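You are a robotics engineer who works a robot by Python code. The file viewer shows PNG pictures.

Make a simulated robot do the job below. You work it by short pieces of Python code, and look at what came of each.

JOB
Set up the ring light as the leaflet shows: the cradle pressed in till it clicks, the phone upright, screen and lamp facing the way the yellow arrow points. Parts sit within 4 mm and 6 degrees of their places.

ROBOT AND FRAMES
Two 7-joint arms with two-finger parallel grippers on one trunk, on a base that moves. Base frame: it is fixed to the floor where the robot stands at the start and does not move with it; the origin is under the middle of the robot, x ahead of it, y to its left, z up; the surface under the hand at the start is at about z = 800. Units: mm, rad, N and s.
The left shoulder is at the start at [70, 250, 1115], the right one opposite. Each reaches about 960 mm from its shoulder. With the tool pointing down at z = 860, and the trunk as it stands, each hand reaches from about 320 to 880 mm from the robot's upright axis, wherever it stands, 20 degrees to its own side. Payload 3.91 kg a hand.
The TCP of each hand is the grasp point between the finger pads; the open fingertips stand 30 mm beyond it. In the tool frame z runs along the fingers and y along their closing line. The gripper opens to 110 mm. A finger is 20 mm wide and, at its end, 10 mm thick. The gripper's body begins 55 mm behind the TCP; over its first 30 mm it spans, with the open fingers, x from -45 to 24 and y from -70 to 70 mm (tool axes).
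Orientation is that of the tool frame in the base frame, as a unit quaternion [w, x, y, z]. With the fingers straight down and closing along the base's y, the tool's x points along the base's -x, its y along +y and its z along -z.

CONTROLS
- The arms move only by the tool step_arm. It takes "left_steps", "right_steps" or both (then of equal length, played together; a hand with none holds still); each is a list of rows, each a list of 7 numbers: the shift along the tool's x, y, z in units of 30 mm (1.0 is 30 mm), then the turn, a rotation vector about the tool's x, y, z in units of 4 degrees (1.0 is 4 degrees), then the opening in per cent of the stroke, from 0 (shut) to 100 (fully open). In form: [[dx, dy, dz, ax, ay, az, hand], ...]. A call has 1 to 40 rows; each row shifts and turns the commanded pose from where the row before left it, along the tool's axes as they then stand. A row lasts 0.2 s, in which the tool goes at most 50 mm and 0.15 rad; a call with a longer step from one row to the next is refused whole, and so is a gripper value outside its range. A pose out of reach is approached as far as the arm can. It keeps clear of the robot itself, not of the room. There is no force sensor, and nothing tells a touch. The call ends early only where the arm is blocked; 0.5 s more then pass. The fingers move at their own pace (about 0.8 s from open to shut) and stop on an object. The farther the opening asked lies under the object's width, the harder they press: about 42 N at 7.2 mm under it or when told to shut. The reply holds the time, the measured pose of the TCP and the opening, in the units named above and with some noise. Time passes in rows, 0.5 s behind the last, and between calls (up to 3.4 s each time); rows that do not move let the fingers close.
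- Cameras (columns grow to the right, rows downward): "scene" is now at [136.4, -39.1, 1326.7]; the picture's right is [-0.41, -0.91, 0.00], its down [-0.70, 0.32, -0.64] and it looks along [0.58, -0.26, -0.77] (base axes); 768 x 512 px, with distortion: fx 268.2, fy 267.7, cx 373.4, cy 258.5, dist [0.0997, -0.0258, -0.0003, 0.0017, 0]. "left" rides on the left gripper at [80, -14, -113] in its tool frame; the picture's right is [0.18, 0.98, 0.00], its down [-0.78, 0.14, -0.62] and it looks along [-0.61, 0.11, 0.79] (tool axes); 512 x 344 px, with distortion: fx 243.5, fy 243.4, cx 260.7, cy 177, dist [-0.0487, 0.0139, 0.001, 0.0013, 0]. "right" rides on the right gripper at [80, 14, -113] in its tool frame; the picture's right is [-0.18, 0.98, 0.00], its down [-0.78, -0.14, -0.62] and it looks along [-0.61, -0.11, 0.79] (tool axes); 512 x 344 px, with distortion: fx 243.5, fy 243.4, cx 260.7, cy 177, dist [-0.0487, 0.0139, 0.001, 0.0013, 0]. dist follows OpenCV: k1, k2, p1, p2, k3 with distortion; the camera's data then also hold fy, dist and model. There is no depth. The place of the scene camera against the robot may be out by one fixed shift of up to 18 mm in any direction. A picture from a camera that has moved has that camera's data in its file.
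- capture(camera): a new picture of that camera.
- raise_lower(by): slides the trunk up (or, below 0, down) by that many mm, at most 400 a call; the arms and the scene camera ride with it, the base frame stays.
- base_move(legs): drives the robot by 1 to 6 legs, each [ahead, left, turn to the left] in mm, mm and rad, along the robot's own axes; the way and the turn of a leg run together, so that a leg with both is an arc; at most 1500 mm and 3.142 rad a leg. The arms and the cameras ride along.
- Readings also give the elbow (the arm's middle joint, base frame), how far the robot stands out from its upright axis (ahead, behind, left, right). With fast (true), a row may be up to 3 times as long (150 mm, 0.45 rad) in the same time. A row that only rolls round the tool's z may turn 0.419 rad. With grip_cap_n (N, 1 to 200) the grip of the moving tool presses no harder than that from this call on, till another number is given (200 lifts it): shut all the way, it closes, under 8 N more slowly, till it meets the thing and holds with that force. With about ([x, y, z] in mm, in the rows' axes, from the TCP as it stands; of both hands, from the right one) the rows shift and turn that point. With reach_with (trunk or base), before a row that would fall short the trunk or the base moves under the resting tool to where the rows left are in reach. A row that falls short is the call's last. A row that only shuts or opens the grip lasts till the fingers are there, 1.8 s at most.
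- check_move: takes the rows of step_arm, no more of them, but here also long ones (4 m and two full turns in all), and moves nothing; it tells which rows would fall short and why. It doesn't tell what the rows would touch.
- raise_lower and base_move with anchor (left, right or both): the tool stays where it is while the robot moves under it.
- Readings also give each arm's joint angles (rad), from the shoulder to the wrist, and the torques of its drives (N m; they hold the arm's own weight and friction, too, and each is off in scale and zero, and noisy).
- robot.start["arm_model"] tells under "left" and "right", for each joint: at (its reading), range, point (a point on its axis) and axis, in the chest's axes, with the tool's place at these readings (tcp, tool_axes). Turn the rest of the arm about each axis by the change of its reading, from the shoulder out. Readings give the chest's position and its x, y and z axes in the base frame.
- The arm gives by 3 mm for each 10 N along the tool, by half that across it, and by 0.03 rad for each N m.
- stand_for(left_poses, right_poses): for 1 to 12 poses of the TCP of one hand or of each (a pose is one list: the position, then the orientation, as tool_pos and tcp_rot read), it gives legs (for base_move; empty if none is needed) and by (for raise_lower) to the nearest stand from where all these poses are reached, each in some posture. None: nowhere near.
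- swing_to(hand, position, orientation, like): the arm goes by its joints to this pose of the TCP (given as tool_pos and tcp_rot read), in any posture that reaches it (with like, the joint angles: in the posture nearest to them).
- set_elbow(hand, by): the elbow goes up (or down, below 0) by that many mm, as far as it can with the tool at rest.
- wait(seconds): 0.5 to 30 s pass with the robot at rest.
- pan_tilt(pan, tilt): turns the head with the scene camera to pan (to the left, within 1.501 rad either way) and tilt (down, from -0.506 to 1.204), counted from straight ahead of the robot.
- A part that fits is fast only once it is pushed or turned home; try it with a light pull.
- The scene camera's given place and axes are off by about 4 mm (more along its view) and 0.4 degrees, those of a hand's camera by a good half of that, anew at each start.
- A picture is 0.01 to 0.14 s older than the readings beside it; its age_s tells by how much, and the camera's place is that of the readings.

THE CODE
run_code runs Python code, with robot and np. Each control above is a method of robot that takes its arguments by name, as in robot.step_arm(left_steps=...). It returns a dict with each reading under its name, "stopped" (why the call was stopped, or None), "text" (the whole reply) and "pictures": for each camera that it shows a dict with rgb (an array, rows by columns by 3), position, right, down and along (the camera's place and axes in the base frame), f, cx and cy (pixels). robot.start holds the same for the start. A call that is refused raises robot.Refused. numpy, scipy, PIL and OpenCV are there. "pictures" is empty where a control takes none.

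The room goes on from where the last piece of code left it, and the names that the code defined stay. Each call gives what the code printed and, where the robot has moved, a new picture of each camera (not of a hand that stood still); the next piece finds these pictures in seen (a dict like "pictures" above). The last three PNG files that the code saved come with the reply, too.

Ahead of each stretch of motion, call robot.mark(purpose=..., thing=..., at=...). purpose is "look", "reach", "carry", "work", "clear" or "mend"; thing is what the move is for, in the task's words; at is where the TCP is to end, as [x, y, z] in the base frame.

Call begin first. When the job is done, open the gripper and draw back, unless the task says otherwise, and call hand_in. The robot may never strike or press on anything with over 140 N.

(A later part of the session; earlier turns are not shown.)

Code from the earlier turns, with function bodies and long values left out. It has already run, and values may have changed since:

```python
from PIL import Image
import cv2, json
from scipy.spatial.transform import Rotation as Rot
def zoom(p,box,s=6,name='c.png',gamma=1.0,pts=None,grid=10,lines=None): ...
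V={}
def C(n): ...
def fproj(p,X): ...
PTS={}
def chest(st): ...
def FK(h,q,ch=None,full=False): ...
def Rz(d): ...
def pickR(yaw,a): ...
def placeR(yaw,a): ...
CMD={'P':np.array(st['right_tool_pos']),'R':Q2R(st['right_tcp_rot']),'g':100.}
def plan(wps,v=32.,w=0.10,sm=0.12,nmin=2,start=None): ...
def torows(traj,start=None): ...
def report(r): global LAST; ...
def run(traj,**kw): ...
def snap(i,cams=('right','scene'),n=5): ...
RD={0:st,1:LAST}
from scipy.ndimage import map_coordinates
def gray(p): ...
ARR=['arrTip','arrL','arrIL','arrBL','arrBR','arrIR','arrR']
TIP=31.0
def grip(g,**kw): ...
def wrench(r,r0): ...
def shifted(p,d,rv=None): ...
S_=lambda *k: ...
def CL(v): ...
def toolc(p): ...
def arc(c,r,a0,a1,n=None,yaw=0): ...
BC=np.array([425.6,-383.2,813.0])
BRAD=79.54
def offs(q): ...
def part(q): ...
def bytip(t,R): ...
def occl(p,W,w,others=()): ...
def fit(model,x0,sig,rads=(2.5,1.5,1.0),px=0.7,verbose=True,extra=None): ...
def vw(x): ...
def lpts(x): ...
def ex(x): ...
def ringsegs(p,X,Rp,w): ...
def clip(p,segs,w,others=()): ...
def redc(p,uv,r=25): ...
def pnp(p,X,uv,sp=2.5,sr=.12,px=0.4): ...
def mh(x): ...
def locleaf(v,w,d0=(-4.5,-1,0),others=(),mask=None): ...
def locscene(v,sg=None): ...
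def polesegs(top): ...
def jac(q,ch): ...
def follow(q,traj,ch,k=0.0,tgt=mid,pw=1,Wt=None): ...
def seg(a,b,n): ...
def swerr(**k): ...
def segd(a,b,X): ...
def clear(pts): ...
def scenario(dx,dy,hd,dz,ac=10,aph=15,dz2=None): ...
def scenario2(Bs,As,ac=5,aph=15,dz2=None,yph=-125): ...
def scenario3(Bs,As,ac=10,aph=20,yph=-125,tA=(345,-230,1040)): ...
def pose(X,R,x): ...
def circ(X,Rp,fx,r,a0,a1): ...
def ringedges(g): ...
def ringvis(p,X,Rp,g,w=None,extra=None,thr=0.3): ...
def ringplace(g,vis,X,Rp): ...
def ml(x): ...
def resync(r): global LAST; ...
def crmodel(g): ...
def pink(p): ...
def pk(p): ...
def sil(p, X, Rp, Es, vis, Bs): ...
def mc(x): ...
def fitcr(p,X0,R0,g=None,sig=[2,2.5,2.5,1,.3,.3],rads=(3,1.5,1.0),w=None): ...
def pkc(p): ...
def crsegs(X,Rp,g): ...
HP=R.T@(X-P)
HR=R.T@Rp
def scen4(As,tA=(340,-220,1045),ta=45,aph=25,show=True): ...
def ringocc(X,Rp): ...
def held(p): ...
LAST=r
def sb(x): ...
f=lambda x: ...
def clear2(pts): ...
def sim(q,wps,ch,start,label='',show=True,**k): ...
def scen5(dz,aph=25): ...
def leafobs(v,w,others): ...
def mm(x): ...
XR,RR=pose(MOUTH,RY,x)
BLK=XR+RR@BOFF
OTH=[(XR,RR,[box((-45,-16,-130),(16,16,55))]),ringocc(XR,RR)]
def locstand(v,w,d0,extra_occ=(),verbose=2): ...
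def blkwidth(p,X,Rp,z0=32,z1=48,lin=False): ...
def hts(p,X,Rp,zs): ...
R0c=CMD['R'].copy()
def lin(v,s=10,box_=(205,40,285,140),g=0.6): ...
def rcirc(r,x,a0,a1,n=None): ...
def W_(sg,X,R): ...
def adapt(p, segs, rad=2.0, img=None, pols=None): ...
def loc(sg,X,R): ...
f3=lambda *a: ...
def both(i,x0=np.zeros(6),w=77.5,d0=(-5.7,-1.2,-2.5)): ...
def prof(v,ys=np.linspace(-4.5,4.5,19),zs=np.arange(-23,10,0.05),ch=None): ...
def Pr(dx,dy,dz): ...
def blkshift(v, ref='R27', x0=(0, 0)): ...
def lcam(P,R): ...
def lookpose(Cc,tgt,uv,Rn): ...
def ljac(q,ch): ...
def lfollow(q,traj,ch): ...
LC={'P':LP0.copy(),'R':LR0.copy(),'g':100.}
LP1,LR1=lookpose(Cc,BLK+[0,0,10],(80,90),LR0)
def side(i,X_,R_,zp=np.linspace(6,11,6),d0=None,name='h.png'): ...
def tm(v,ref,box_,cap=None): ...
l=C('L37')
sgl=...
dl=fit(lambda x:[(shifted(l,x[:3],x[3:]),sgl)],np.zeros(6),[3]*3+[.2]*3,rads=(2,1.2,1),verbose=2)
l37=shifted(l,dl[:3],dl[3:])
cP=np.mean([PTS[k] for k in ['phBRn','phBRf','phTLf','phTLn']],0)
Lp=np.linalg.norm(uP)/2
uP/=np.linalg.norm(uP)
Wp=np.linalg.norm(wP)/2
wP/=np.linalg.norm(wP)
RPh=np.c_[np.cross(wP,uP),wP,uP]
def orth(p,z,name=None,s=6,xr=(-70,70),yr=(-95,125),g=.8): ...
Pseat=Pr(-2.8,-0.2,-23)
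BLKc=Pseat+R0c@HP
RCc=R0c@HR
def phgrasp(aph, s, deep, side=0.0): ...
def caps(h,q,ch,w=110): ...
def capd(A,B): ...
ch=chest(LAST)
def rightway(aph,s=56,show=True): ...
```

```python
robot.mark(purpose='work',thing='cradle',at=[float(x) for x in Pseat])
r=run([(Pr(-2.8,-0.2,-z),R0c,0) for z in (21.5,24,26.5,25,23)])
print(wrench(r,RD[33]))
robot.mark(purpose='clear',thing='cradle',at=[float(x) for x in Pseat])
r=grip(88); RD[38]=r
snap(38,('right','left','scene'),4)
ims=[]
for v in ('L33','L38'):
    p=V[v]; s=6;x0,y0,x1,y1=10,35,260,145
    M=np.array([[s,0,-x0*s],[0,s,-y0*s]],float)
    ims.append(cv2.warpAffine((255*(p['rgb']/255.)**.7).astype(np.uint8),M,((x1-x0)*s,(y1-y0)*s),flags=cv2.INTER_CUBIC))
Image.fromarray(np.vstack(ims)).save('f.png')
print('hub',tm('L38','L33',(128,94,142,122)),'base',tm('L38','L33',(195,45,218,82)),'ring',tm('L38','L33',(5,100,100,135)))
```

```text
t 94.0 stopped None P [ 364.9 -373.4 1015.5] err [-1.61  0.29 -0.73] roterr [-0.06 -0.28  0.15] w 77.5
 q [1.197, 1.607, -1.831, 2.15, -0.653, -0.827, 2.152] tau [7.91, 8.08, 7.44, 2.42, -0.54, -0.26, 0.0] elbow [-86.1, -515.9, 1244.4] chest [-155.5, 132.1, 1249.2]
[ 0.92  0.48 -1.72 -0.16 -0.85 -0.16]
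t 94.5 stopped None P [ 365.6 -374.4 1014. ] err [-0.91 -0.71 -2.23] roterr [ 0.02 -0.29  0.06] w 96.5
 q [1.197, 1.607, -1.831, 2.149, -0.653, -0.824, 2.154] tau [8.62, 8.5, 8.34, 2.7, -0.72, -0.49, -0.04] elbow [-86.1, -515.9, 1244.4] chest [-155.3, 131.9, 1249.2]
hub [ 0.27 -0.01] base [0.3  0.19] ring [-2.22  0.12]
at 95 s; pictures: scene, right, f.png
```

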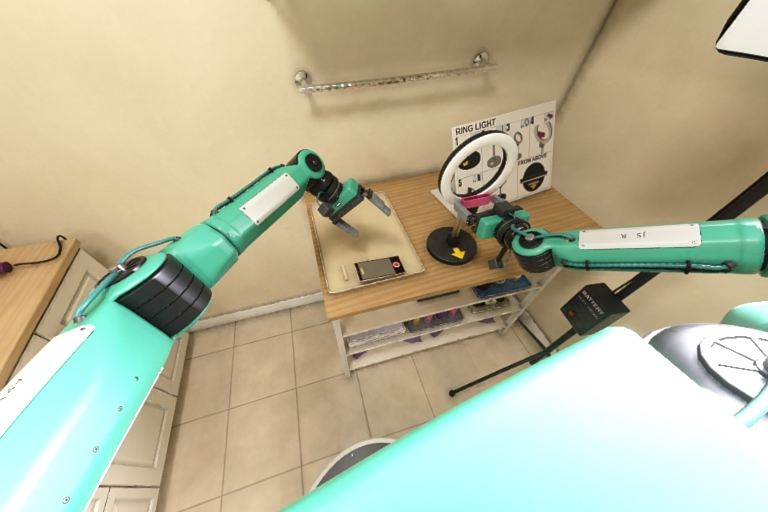

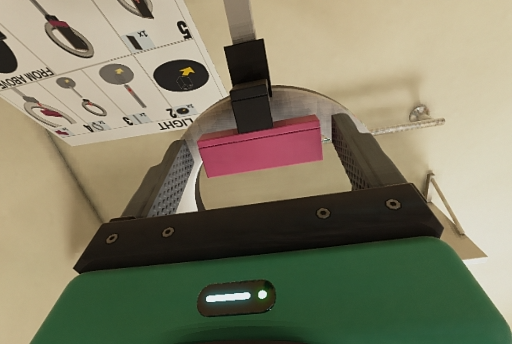

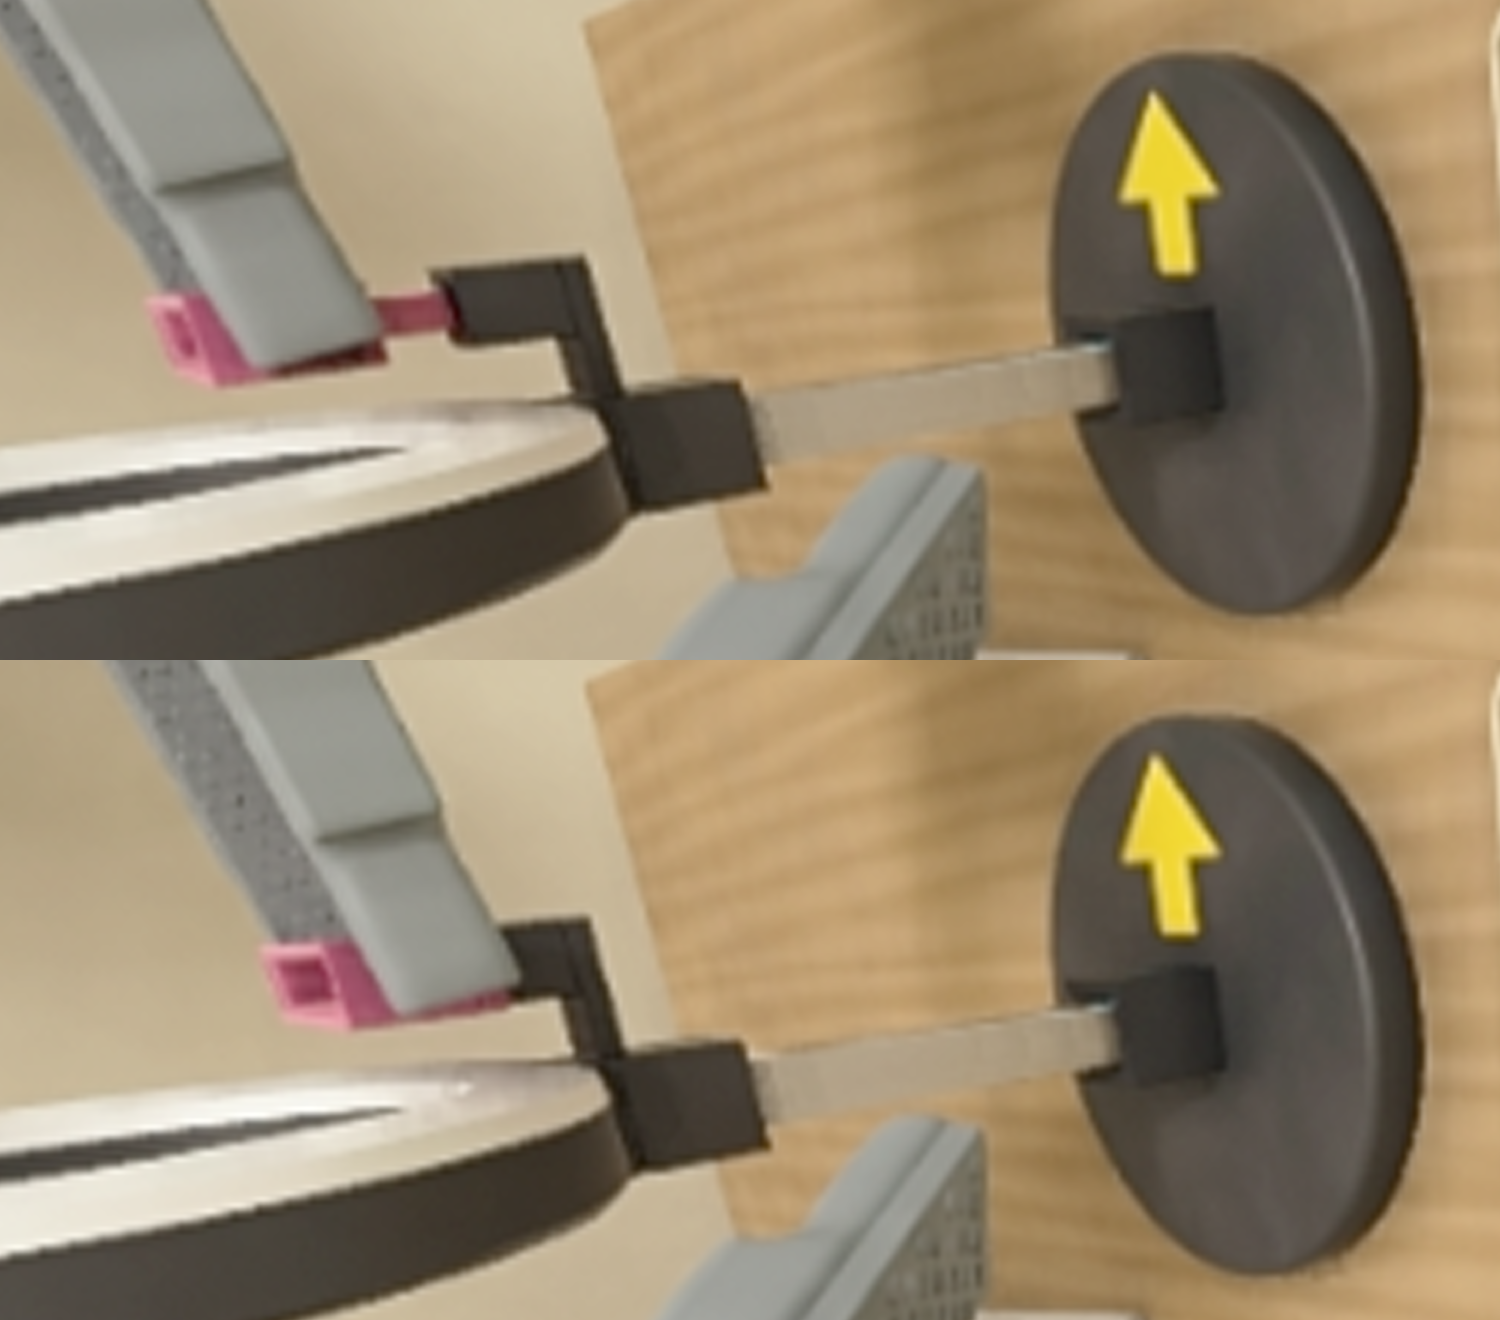

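```python
q38=locleaf('R38',96.5,(-5.7,-1.2,-2.5),others=OTH)
X,Rp=part(q38)
sgc=[(f3(-7.15,-38.8,2),f3(-7.15,-38.8,25)),(f3(-7.15,-37,26.7),f3(-7.15,37,26.7)),(f3(-7.15,38.8,2),f3(-7.15,38.8,25)),(f3(7.15,-37,0),f3(7.15,-14,0)),(f3(7.15,14,0),f3(7.15,37,0))]
xc=fit(lambda x:[(q38,W_(sgc,*pose(X,Rp,x)),pkc(q38))],np.zeros(6),[1,2,2,1.5,.7,1],rads=(3,1.5,1),px=.4,verbose=2)
Xcr,Rcr=pose(X,Rp,xc); o38,dR38=offs(q38)
print('cradle (picture frame)',Xcr,np.degrees(Rot.from_matrix(Rcr).as_rotvec()),'offs',o38,np.degrees(Rot.from_matrix(dR38).as_rotvec()))
BLKc,RCc=pose(Pseat+R0c@HP,R0c@HR,xc); print('cradle (command frame)',BLKc,np.degrees(Rot.from_matrix(RCc).as_rotvec()))
APH=18; SG=56
Pg,Rg=phgrasp(APH,SG,8,6.5); Rm=Rz(15)@pickR(0,-50); tp=Pseat+TIP*R0c[:,2]
Pab=Pg-34*Rg[:,2]
wps=[(bytip(tp+RCc@[-48,0,5],R0c),R0c,88),(bytip((350,-230,980),Rm),Rm,86),(Pg-85*Rg[:,2],Rg,85),(Pab,Rg,85)]
tjR=plan(wps,sm=.25)
LP2,LR2=lookpose(BLK+RR@[-15,565,0]+[0,0,190],BLK+[0,0,30],(80,90),LR1)
tjL=plan([(LP2,LR2)],start=LC,v=30); print(len(tjR),len(tjL)); tjL+=[tjL[-1]]*(len(tjR)-len(tjL))
ch=chest(LAST); oR=follow(LAST['right_joint angles'],tjR,ch); oL=lfollow(LAST['left_joint angles'],tjL,ch)
print('arm-arm',[round(capd(caps('right',a[0],ch,95),caps('left',b[0],ch))) for a,b in zip(oR,oL)])
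stand_=[(XR+RR@[0,97*np.sin(t)*.87,128.65+97*np.cos(t)*.87],XR+RR@[0,97*np.sin(t+.4)*.87,128.65+97*np.cos(t+.4)*.87],17) for t in np.arange(0,6.3,.4)]+[(BLK+RR@[0,-32,13],BLK+RR@[0,32,13],14),(np.array([425.6,-383.2,815]),XR+[0,0,30],18)]
print('stand',[round(capd(caps('right',a[0],ch,95),stand_)) for a in oR])
print('lowest',[round(min(min(a_[2],b_[2])-r_ for a_,b_,r_ in caps('right',a[0],ch,95))) for a in oR])
print(robot.check_move(right_steps=torows(tjR),left_steps=torows(tjL,LC))['text'])
```

```text
pnp [ 0.07  1.07 -0.75  0.04  0.02  0.33] sd [1.02 0.44 0.78 0.05 0.12 0.1 ] rms px 0.07900100038372711 n 31
pnp [-0.29  1.08 -0.68  0.05  0.02  0.36] sd [0.94 0.44 0.75 0.05 0.11 0.09] rms px 0.0718865837846788 n 32
DV [-5.99 -0.12 -3.18  0.05  0.02  0.36]
x [-0.8   0.84  0.41 -0.97 -0.18  0.7 ] 
sd [0.15 0.07 0.07 0.17 0.52 0.44]
  res [0.02, -0.01, -0.02, 0.0, 0.03]
cradle (picture frame) [ 386.37 -376.9   997.41] [ 0.05 -0.34 -8.62] offs [-6.56  0.06 -3.78] [ 0.19 -0.26  0.37]
cradle (command frame) [ 392.85 -377.18 1001.08] [-0.15 -0.1  -8.99]
28 10
arm-arm [167, 189, 206, 216, 226, 236, 248, 260, 269, 270, 261, 252, 243, 235, 226, 217, 207, 196, 185, 168, 149, 128, 106, 84, 67, 64, 74, 79]
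stand [-2, 13, 22, 23, 23, 23, 25, 33, 45, 54, 58, 51, 43, 32, 24, 22, 26, 34, 47, 63, 81, 79, 77, 77, 75, 72, 70, 69]
lowest [927, 930, 935, 942, 949, 957, 965, 973, 973, 967, 960, 952, 945, 938, 931, 925, 919, 913, 908, 903, 899, 895, 891, 887, 881, 864, 843, 833]
every row is in reach
at 95 s; pictures: scene
```

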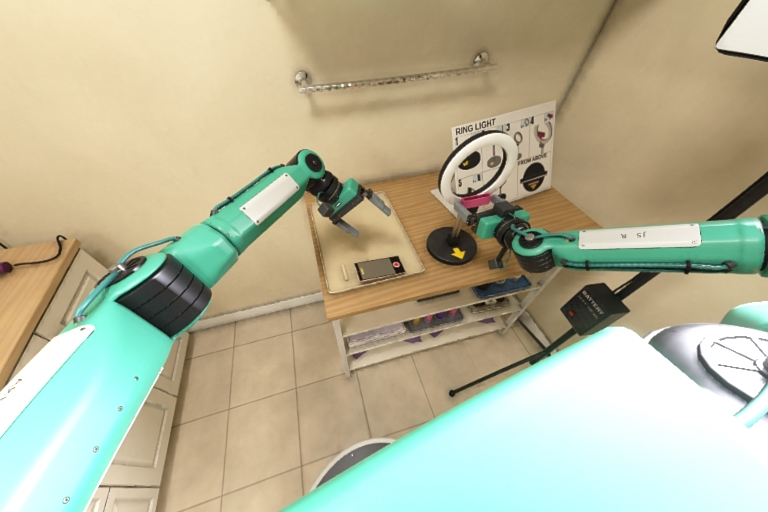

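```python
wps=[(bytip(tp+RCc@[-58,0,5],R0c),R0c,88),(bytip((335,-200,975),Rm),Rm,86),(Pg-85*Rg[:,2],Rg,85),(Pab,Rg,85)]
tjR=plan(wps,sm=.25)
tjL=plan([(LP2,LR2)],start=LC,v=30); tjL+=[tjL[-1]]*(len(tjR)-len(tjL))
oR=follow(LAST['right_joint angles'],tjR,ch); oL=lfollow(LAST['left_joint angles'],tjL,ch)
aa=[round(capd(caps('right',a[0],ch,95),caps('left',b[0],ch))) for a,b in zip(oR,oL)]
sc=[round(capd(caps('right',a[0],ch,95),stand_)) for a in oR]
print(aa,'\n',sc); sim(np.array(LAST['right_joint angles']),wps,ch,CMD,'to phone',sm=.25)
txt=robot.check_move(right_steps=torows(tjR),left_steps=torows(tjL,LC))['text']; print(txt)
if min(sc[3:])>=30 and min(aa)>50 and 'every row is in reach' in txt:
    robot.mark(purpose='reach',thing='phone',at=[float(x) for x in Pg])
    r=robot.step_arm(left_steps=torows(tjL,LC),right_steps=torows(tjR))
    CMD['P'],CMD['R'],CMD['g']=tjR[-1]; LC['P'],LC['R']=LP2.copy(),LR2.copy(); report(r); RD[39]=r
    snap(39,('right','scene','left'),5)
```

```text
[167, 190, 211, 220, 227, 234, 244, 254, 261, 262, 255, 247, 239, 230, 222, 213, 203, 192, 180, 164, 146, 125, 104, 83, 67, 64, 74, 79] 
 [-2, 16, 30, 35, 36, 38, 44, 57, 73, 85, 81, 73, 63, 52, 45, 42, 43, 49, 59, 72, 88, 84, 81, 79, 77, 73, 70, 69]
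  to phone  n 28 clear   66 lamp   74 margin 0.12 (j4) err 0 [ 1.4   0.68 -1.84  1.59  1.31 -1.4  -0.44] [ 227. -354. 1189.]
every row is in reach
t 100.6 stopped None P [ 436.7 -126.2  866.5] err [-0.13 -0.31 -1.7 ] roterr [ 0.07 -0.4  -0.19] w 94.9
 q [1.457, 0.679, -1.918, 1.616, 1.342, -1.354, -0.414] tau [26.15, 2.84, 9.04, 0.98, -0.41, -0.18, 0.03] elbow [231.8, -351.9, 1203.6] chest [-153.8, 133.3, 1249.2]
at 101 s; pictures: scene, right, left
```

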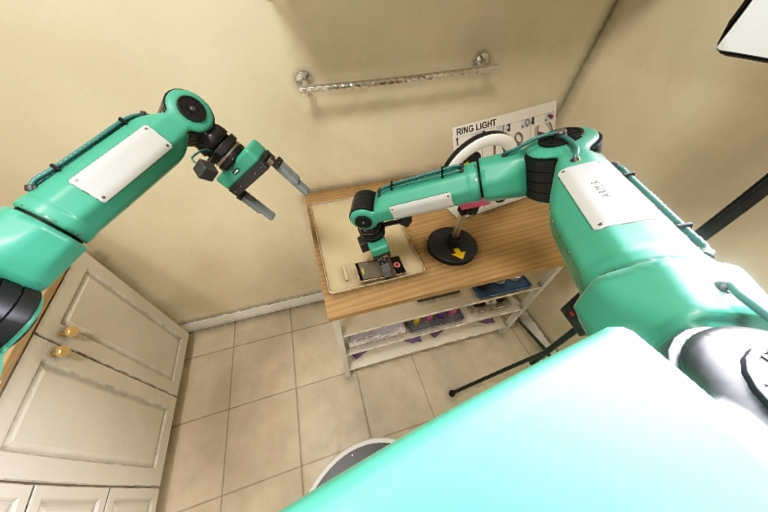

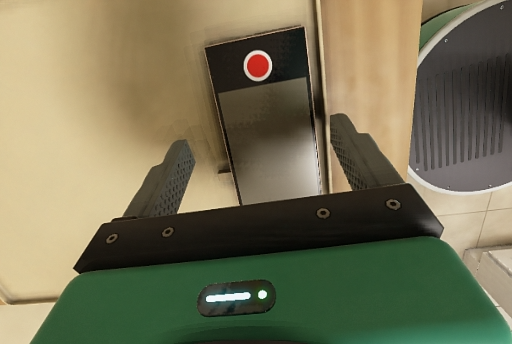

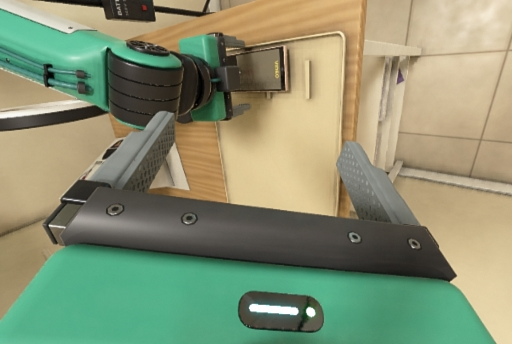

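```python
p=C('R39')
lp=lambda k:RPh.T@(PTS[k]-cP)
for k in ['phBRn','phBRf','phTLf','phTLn','scBn','scBf','scTn','scTf','red']: print(k,lp(k))
def phm(W=68.2,L=144.8,ws=64.0,zb=-41.3,top=15):
    return [(f3(0,-W/2,-L/2),f3(0,W/2,-L/2)),(f3(0,-ws/2,zb),f3(0,ws/2,zb)),(f3(0,-ws/2,zb),f3(0,-ws/2,top)),(f3(0,ws/2,zb),f3(0,ws/2,top)),(f3(0,-W/2,-L/2),f3(0,-W/2,zb)),(f3(0,W/2,-L/2),f3(0,W/2,zb))]
zoom(p,(180,15,360,215),5,'g.png',0.7,lines=[fproj(p,list(s_)) for s_ in W_(phm(),cP,RPh)])
```

```text
phBRn [ -0.04  34.12 -72.54]
phBRf [  0.04 -34.12 -72.27]
phTLf [ -0.04 -34.08  72.55]
phTLn [ 0.04 34.08 72.26]
scBn [ -0.48  31.91 -41.39]
scBf [ -0.46 -31.9  -41.33]
scTn [ 0.36 32.55 63.33]
scTf [  0.04 -31.6   63.61]
red [ -0.37   0.08 -54.12]
at 101 s; pictures: g.png
```

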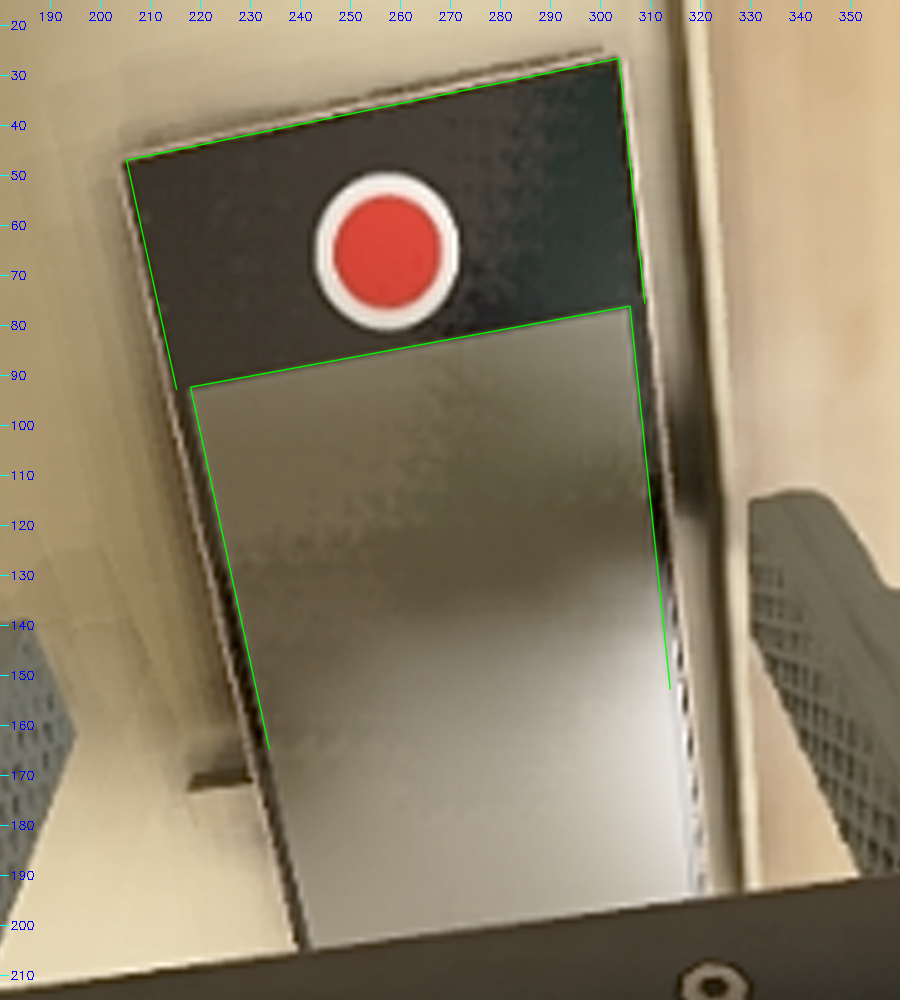

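```python
sgp=phm(top=-5)
xph=fit(lambda x:[(p,W_(sgp,*pose(cP,RPh,x)))],np.zeros(6),[2,2,2,.5,.5,.5],rads=(1.5,1),px=.4,verbose=2)
Xp,Rph=pose(cP,RPh,xph); print(Xp)
Pt,Rt=toolc(p); print('tool',Pt,'offs',offs(p)[0],np.degrees(Rot.from_matrix(offs(p)[1]).as_rotvec()))
print('tip in phone frame',Rph.T@(Pt+TIP*Rt[:,2]-Xp), 'rot',np.degrees(Rot.from_matrix(Rph.T@Rt@placeR(0,APH).T).as_rotvec()))
# rim: bright ridge of its top, in both pictures
def ridge(pp,z,aa=np.linspace(-50,-20,13)):
    h=RPh[:,2].copy(); h[2]=0; h/=np.linalg.norm(h); w=np.cross([0,0,1],h); bs=np.arange(30,54,.1); G=gray(pp)
    Q=np.array([[np.array([cP[0],cP[1],z])+a*h+b*w for a in aa] for b in bs]); u=fproj(pp,Q.reshape(-1,3))
    return bs,map_coordinates(G,[u[:,1],u[:,0]],order=3).reshape(len(bs),-1).mean(1)
p39=shifted(p,cP-Xp)
Wd,Hh=1400,700; im=np.full((Hh,Wd,3),255,np.uint8)
for pp,c in ((p39,(255,0,0)),(l37,(0,0,255)),(CL('R14'),(0,150,0))):
    bs,g=ridge(pp,808,np.linspace(-50,-20,13) if c!=(0,150,0) else np.linspace(-70,-60,5))
    cv2.polylines(im,[np.c_[(bs-30)/24*Wd,Hh-g/255*Hh].astype(np.int32)],False,c,1,cv2.LINE_AA)
    h=RPh[:,2].copy(); h[2]=0; h/=np.linalg.norm(h); w=np.cross([0,0,1],h); print('cam b,z',(pp['position']-cP)@w,pp['position'][2])
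for b in range(30,54): cv2.line(im,(int((b-30)/24*Wd),0),(int((b-30)/24*Wd),Hh),(225,225,225),1); cv2.putText(im,str(b),(int((b-30)/24*Wd),20),0,.5,(0,0,0))
Image.fromarray(im).save('e.png')
zoom(p,(280,15,335,95),12,'g.png',0.8)
zoom(V['L37'],(405,5,455,115),9,'h.png',0.9)
```

```text
x [-0.94 -0.25  0.3  -0.03  0.9   0.19] 
sd [0.32 0.07 0.03 0.06 0.33 0.39]
  res [-0.05, 0.05, 0.03, -0.17, -0.08, 0.22]
[ 431.09 -123.68  815.2 ]
tool [ 436.58 -126.67  867.35] offs [-0.25 -0.79 -0.85] [ 0.12 -0.36 -0.31]
tip in phone frame [-22.5   -6.18  -7.36] rot [ 0.31 -1.07 -0.55]
cam b,z 11.375537336585213 993.9913753283809
cam b,z 5.948148933138388 1071.5729920302833
cam b,z -63.9367086069072 1020.8067680451132
at 101 s; pictures: e.png, g.png, h.png
```

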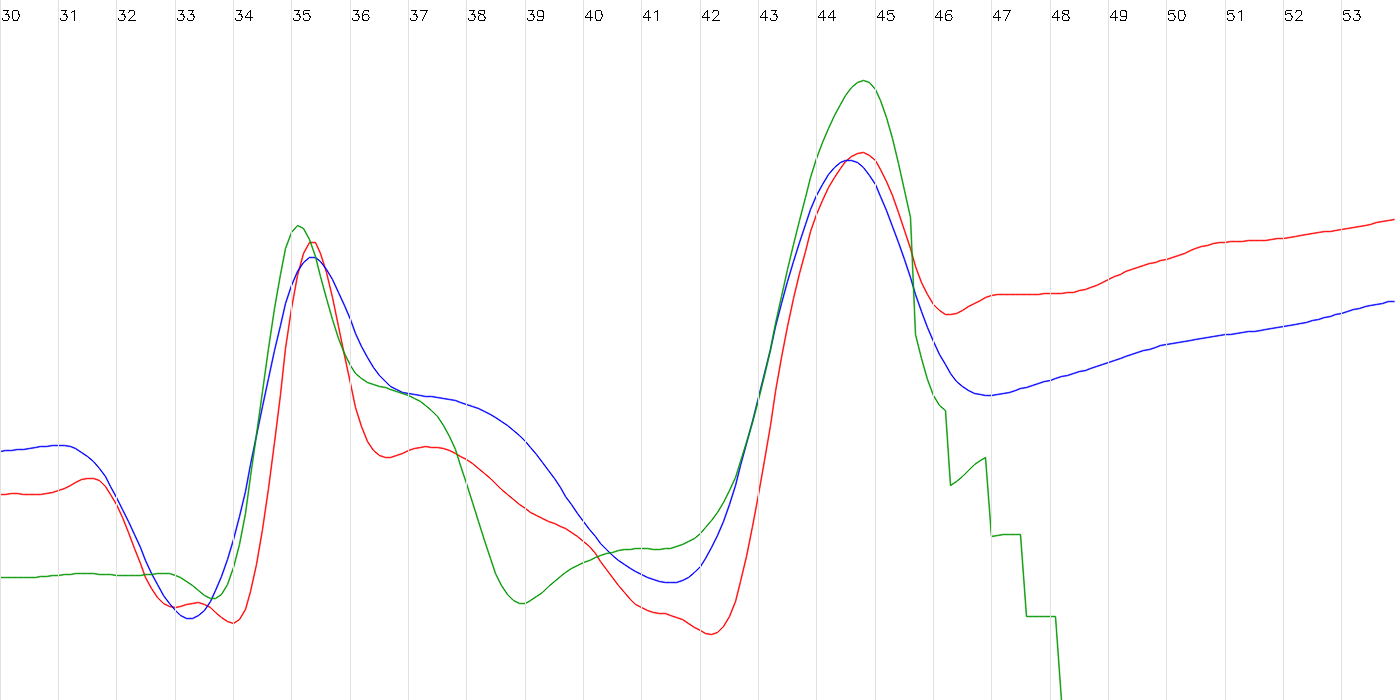

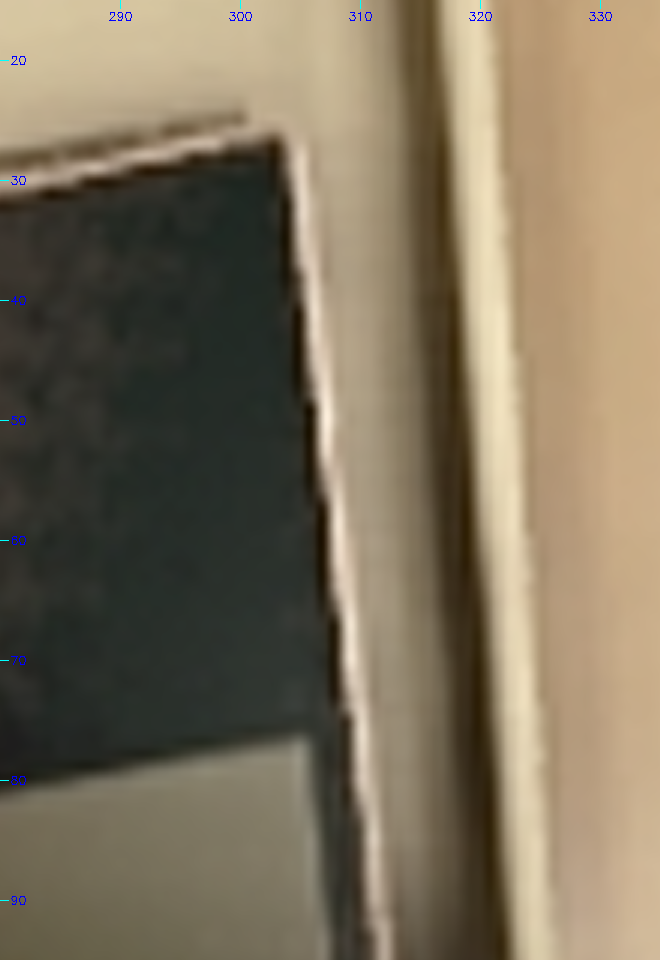

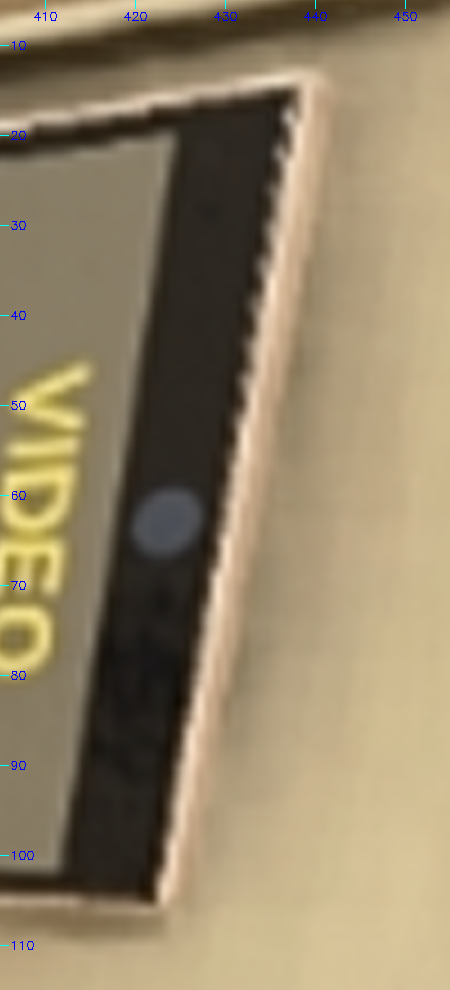

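```python
o39=offs(p)[0]+(cP-Xp); dR39=offs(p)[1]; print(o39)
def phcmd(deep,side=7.5):
    P,R=phgrasp(APH,SG,deep,side); R2=Rot.from_rotvec(-0.6*Rot.from_matrix(dR39).as_rotvec()).as_matrix()@R
    return bytip(P+TIP*R[:,2],R2)-o39,R2
P1,R1=phcmd(1.6); t_=P1+o39+TIP*R1[:,2]; print('tip',t_,'low corner',(t_-10*R1[:,0])[2])
robot.mark(purpose='reach',thing='phone',at=[float(x) for x in phcmd(8.2)[0]])
tj=plan([(P1,R1,85)],v=9); print(len(tj))
r=run(tj+[(P1,R1,67.5)]); RD[40]=r; print(wrench(r,RD[39]))
snap(40,('right','scene'),4)
p=C('R40'); zoom(p,(160,0,380,215),5,'g.png',0.7)
```

```text
[-0.52 -0.97 -1.82]
tip [ 435.99 -140.95  811.21] low corner 808.9713045976587
4
t 102.3 stopped None P [ 439.  -132.5  842.6] err [ 1.58  0.59 -0.64] roterr [ 0.11  0.15 -0.13] w 74.7
 q [1.417, 0.67, -1.923, 1.571, 1.328, -1.326, -0.443] tau [25.5, 3.01, 8.24, 1.06, -0.45, -0.04, 0.07] elbow [230.0, -351.1, 1191.4] chest [-154.0, 133.3, 1249.2]
[ 0.98  0.43  1.32  0.03  0.32 -0.06]
at 102 s; pictures: scene, right, g.png
```

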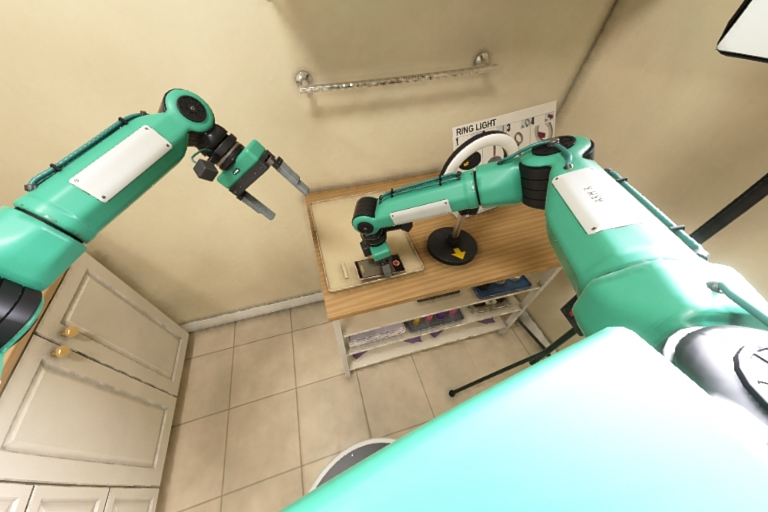

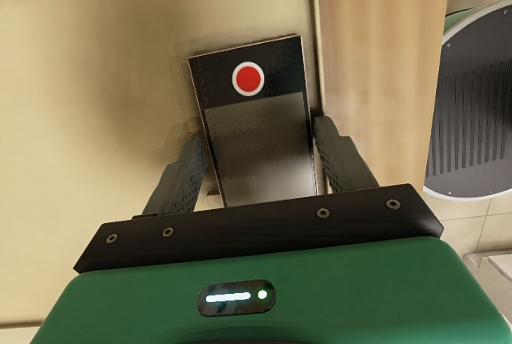

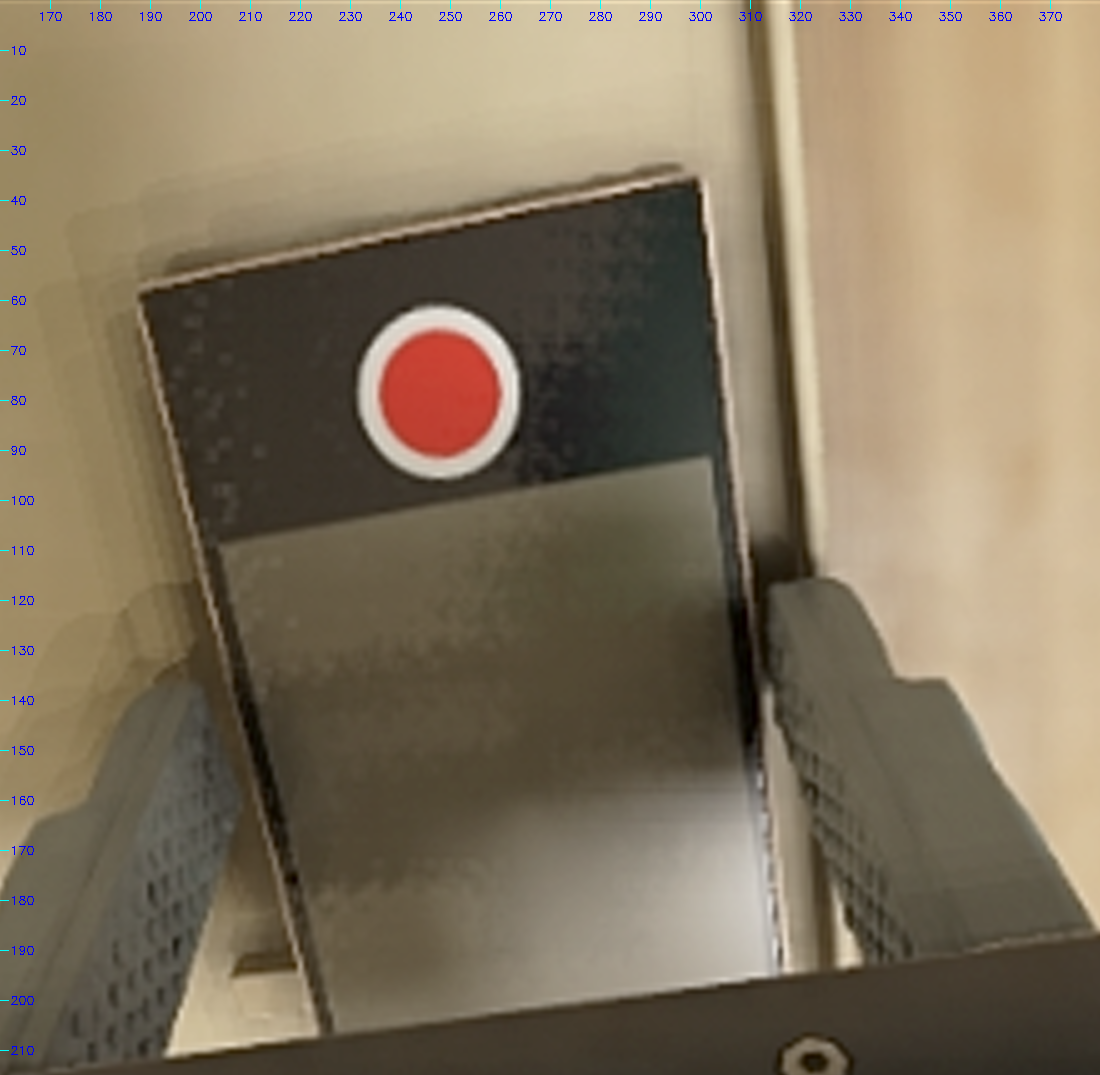

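```python
p40=C('R40')
x40=fit(lambda x:[(p40,W_(sgp,*pose(cP,RPh,x)))],np.array([0,-6,0,0,0,0.]),[2,4,2,1.5,.5,.5],rads=(4,2,1),px=.4,verbose=2)
Xp,Rph=pose(cP,RPh,x40); Pt,Rt=toolc(p40)
print('tool',Pt,'offs',offs(p40)[0]); print('tip in phone frame',Rph.T@(Pt+TIP*Rt[:,2]-Xp), 'rot',np.degrees(Rot.from_matrix(Rph.T@Rt@placeR(0,APH).T).as_rotvec()))
Image.fromarray(np.vstack([orth(C('R39'),808,s=4,xr=(-60,125),yr=(-95,60)),orth(p40,808,s=4,xr=(-60,125),yr=(-95,60))])).save('g.png')
ims=[]
for v in ('S38','S39','S40'):
    pp=V[v]; s=4;x0,y0,x1,y1=300,180,430,320
    M=np.array([[s,0,-x0*s],[0,s,-y0*s]],float)
    ims.append(cv2.warpAffine(pp['rgb'],M,((x1-x0)*s,(y1-y0)*s),flags=cv2.INTER_CUBIC))
Image.fromarray(np.hstack(ims)).save('h.png')
for nm,b in (('tray NL corner',(322,280,345,298)),('tray FL',(305,198,325,212)),('tray NR',(412,260,428,278)),('table corner',(322,305,345,325)),('slat',(338,262,352,284)),('base',(448,243,470,263))): print(nm,tm('S40','S39',b))
```

```text
x [-7.63 -5.95  0.34 -1.19 -4.75 -4.82] 
sd [0.27 0.1  0.04 0.06 0.27 0.4 ]
  res [-0.06, 0.12, 0.13, 0.26, -0.21, -0.19]
tool [ 438.65 -132.89  842.46] offs [ 1.23  0.2  -0.78]
tip in phone frame [  7.27  -2.09 -15.89] rot [1.21 4.73 5.06]
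tray NL corner [-0.47 -2.08]
tray FL [-0.01 -0.44]
tray NR [-1.17 -1.68]
table corner [ 0.03 -0.03]
slat [-0.53 -1.99]
base [-0.02 -0.01]
at 102 s; pictures: g.png, h.png
```

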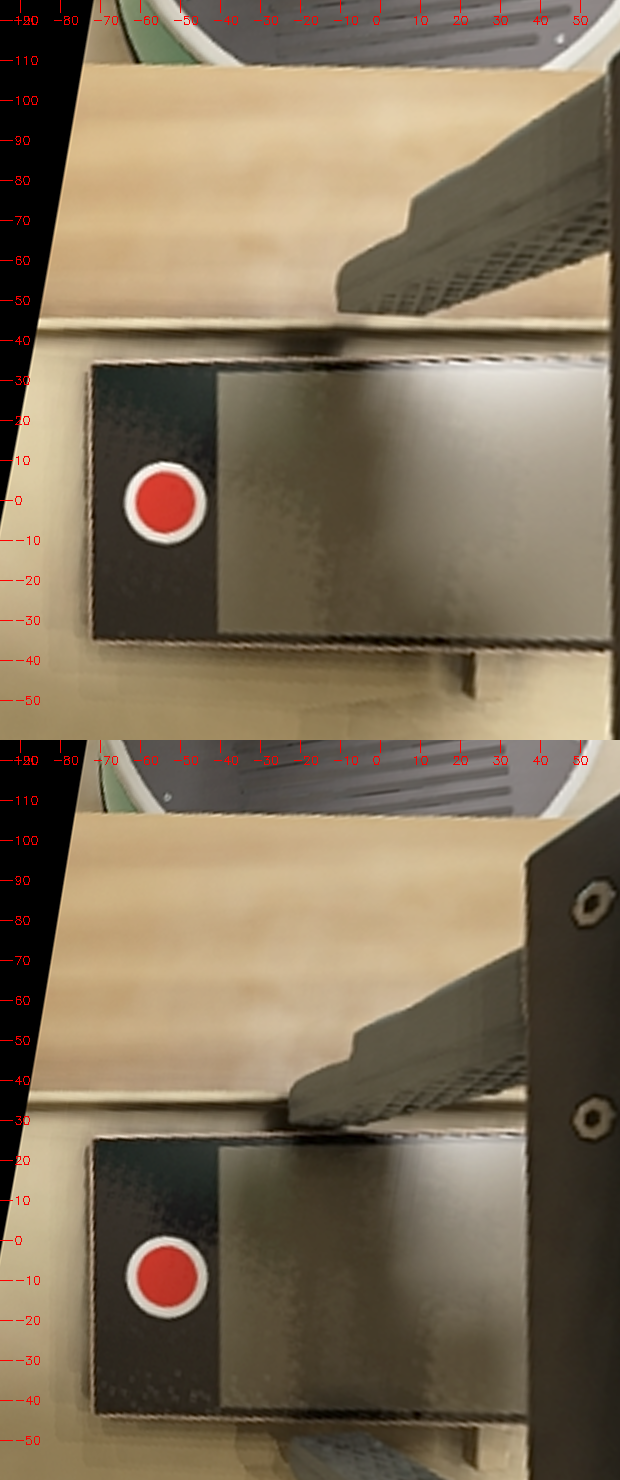

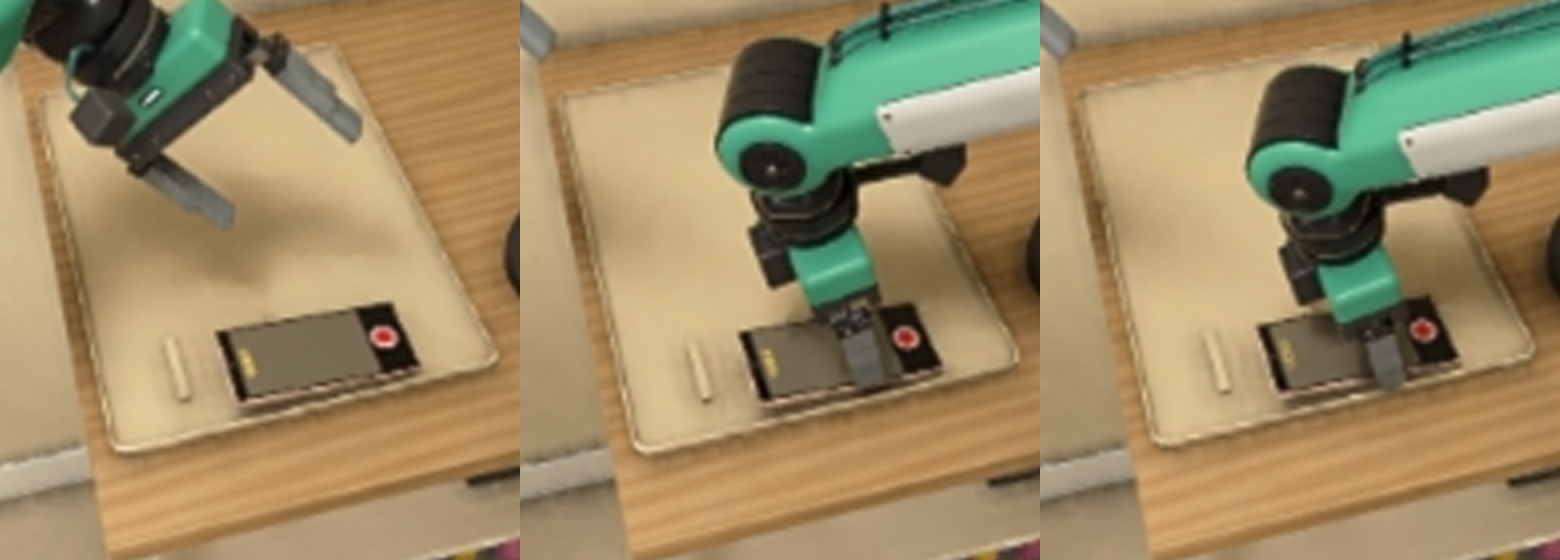

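```python
pols=[None]*6
x40=fit(lambda x:[(p40,W_(sgp,*pose(cP,RPh,x)))],np.array([-0.9,-8.7,0.2,0,0.5,0.]),[2,2,2,1,.7,.7],rads=(1.5,1,1),px=.4,verbose=2)
Xp,Rph=pose(cP,RPh,x40); Pt,Rt=toolc(p40)
print('tip in phone frame',Rph.T@(Pt+TIP*Rt[:,2]-Xp), 'rot',np.degrees(Rot.from_matrix(Rph.T@Rt@placeR(0,APH).T).as_rotvec()))
w=74.7
fl=[[Pt+Rt@[x,sy*w/2,z] for x,z in ((10,10),(10,31),(-10,31),(-10,10))] for sy in (1,-1)]
zoom(p40,(175,25,345,195),6,'g.png',0.6,lines=[fproj(p40,list(s_)) for s_ in W_(sgp,Xp,Rph)]+[fproj(p40,f_) for f_ in fl])
zoom(p40,(295,100,345,160),16,'h.png',0.6)
```

```text
x [ 0.09 -8.58  0.55 -0.19  1.18  0.05] 
sd [0.26 0.06 0.02 0.05 0.27 0.37]
  res [-0.04, 0.04, 0.01, -0.19, -0.06, 0.19]
tip in phone frame [  0.95  -0.4  -15.39] rot [ 0.19 -1.2   0.2 ]
at 102 s; pictures: g.png, h.png
```

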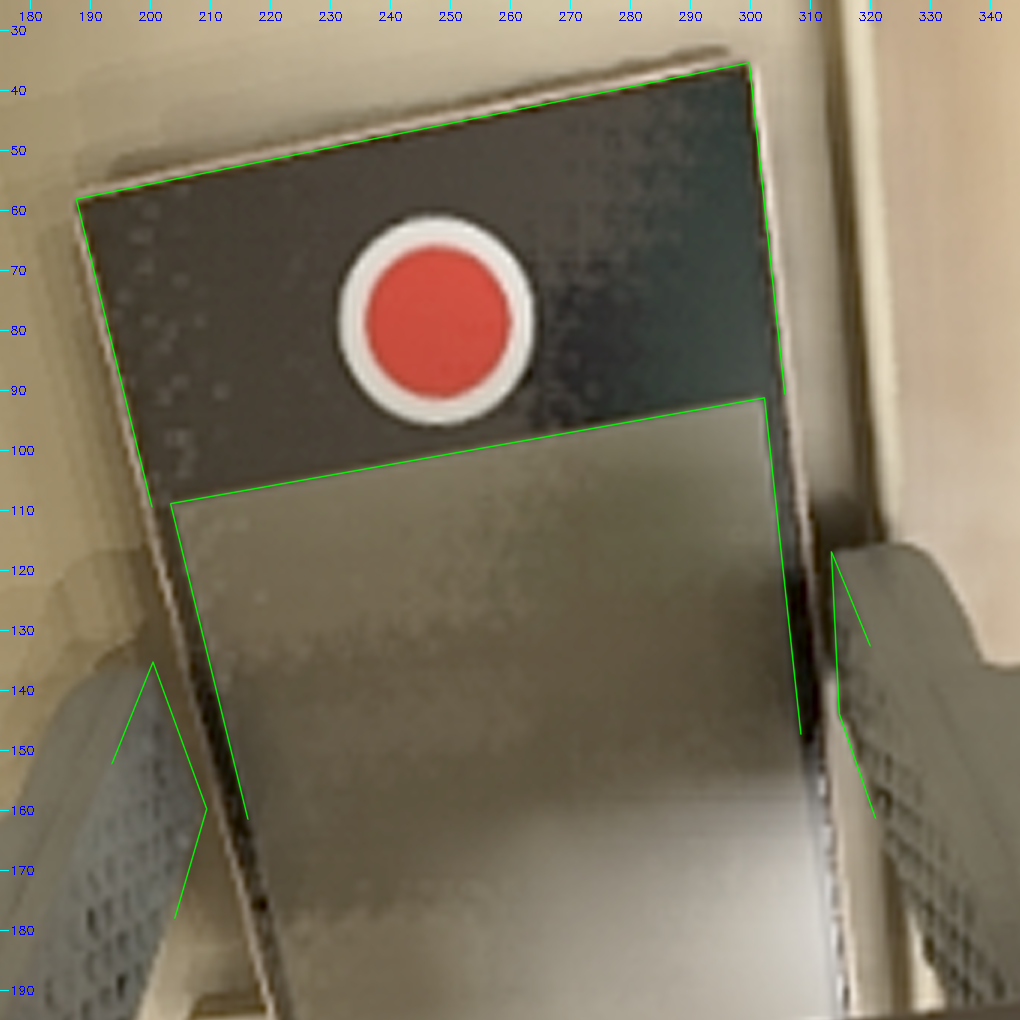

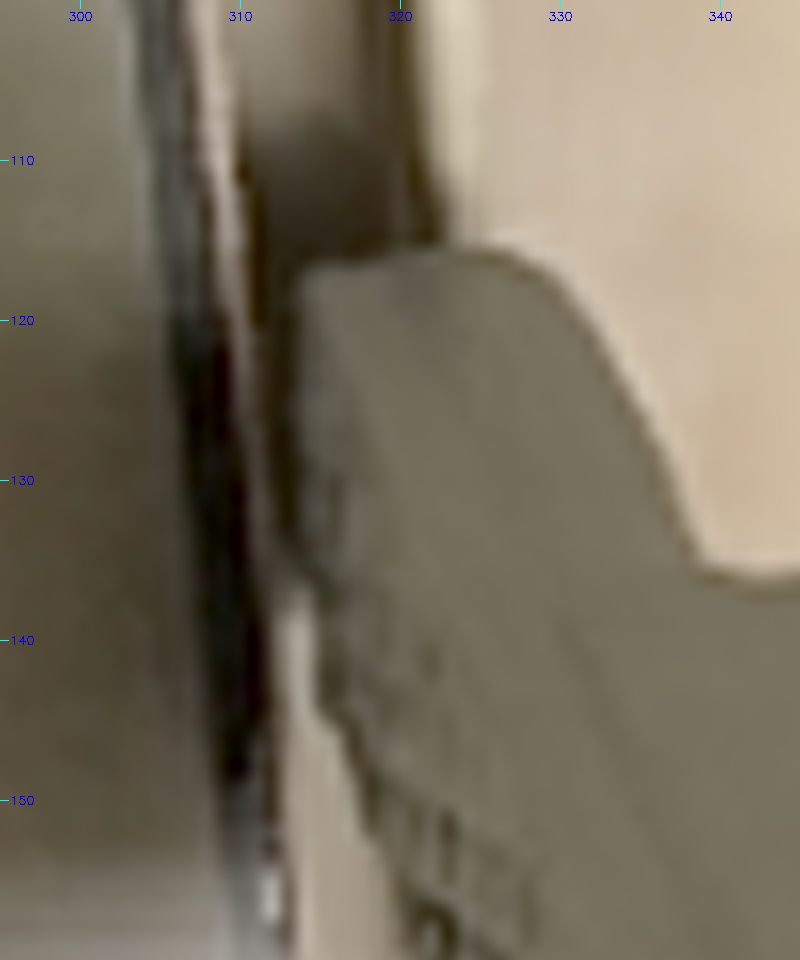

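```python
tipc=CMD['P']+TIP*CMD['R'][:,2]
R2=Rot.from_rotvec(RPh[:,1]*np.radians(-7.0)).as_matrix()@CMD['R']
print('tool z',CMD['R'][:,2],R2[:,2])
t_mid=tipc+RPh@[1.8,0.3,10.5]; t_end=tipc+RPh@[4.2,0.3,11.0]
Rh=Rot.from_rotvec(RPh[:,1]*np.radians(-3.5)).as_matrix()@CMD['R']
robot.mark(purpose='reach',thing='phone',at=[float(x) for x in bytip(t_end,R2)])
r=run([(bytip(tipc+RPh@[0.6,0.15,5],Rh),Rh,67.5),(bytip(t_mid,R2),R2,67.5),(bytip(t_end,R2),R2,67.5)]); RD[41]=r; print(wrench(r,RD[40]))
snap(41,('right','scene'),4)
p41=C('R41')
x41=fit(lambda x:[(p41,W_(sgp,*pose(cP,RPh,x)))],x40,[2,2,2,1,.7,.7],rads=(2.5,1.5,1),px=.4,verbose=2)
Xp,Rph=pose(cP,RPh,x41); Pt,Rt=toolc(p41)
print('tip in phone frame',Rph.T@(Pt+TIP*Rt[:,2]-Xp), 'rot',np.degrees(Rot.from_matrix(Rph.T@Rt@placeR(0,10).T).as_rotvec()))
zoom(p41,(165,0,345,180),6,'g.png',0.6,lines=[fproj(p41,list(s_)) for s_ in W_(sgp,Xp,Rph)])
```

```text
tool z [-0.03 -0.22 -0.97] [-0.01 -0.1  -0.99]
t 103.2 stopped None P [ 438.5 -126.   841.4] err [ 0.3  -0.47  0.74] roterr [ 0.12  0.18 -0.03] w 74.7
 q [1.391, 0.712, -1.878, 1.583, 1.361, -1.241, -0.49] tau [22.4, 1.47, 8.02, 0.97, -0.22, 0.57, 0.1] elbow [219.8, -362.6, 1186.8] chest [-154.4, 133.2, 1248.7]
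[-2.89 -2.84  6.64 -0.35 -0.41  0.16]
x [-8.04 -8.33  0.17  0.94 -6.72 -1.27] 
sd [0.28 0.09 0.07 0.07 0.33 0.47]
  res [-0.04, 0.15, -0.14, 0.07, 0.06, 0.06]
tip in phone frame [ 9.35  0.04 -5.73] rot [-1.    7.72  1.62]
at 103 s; pictures: scene, right, g.png
```

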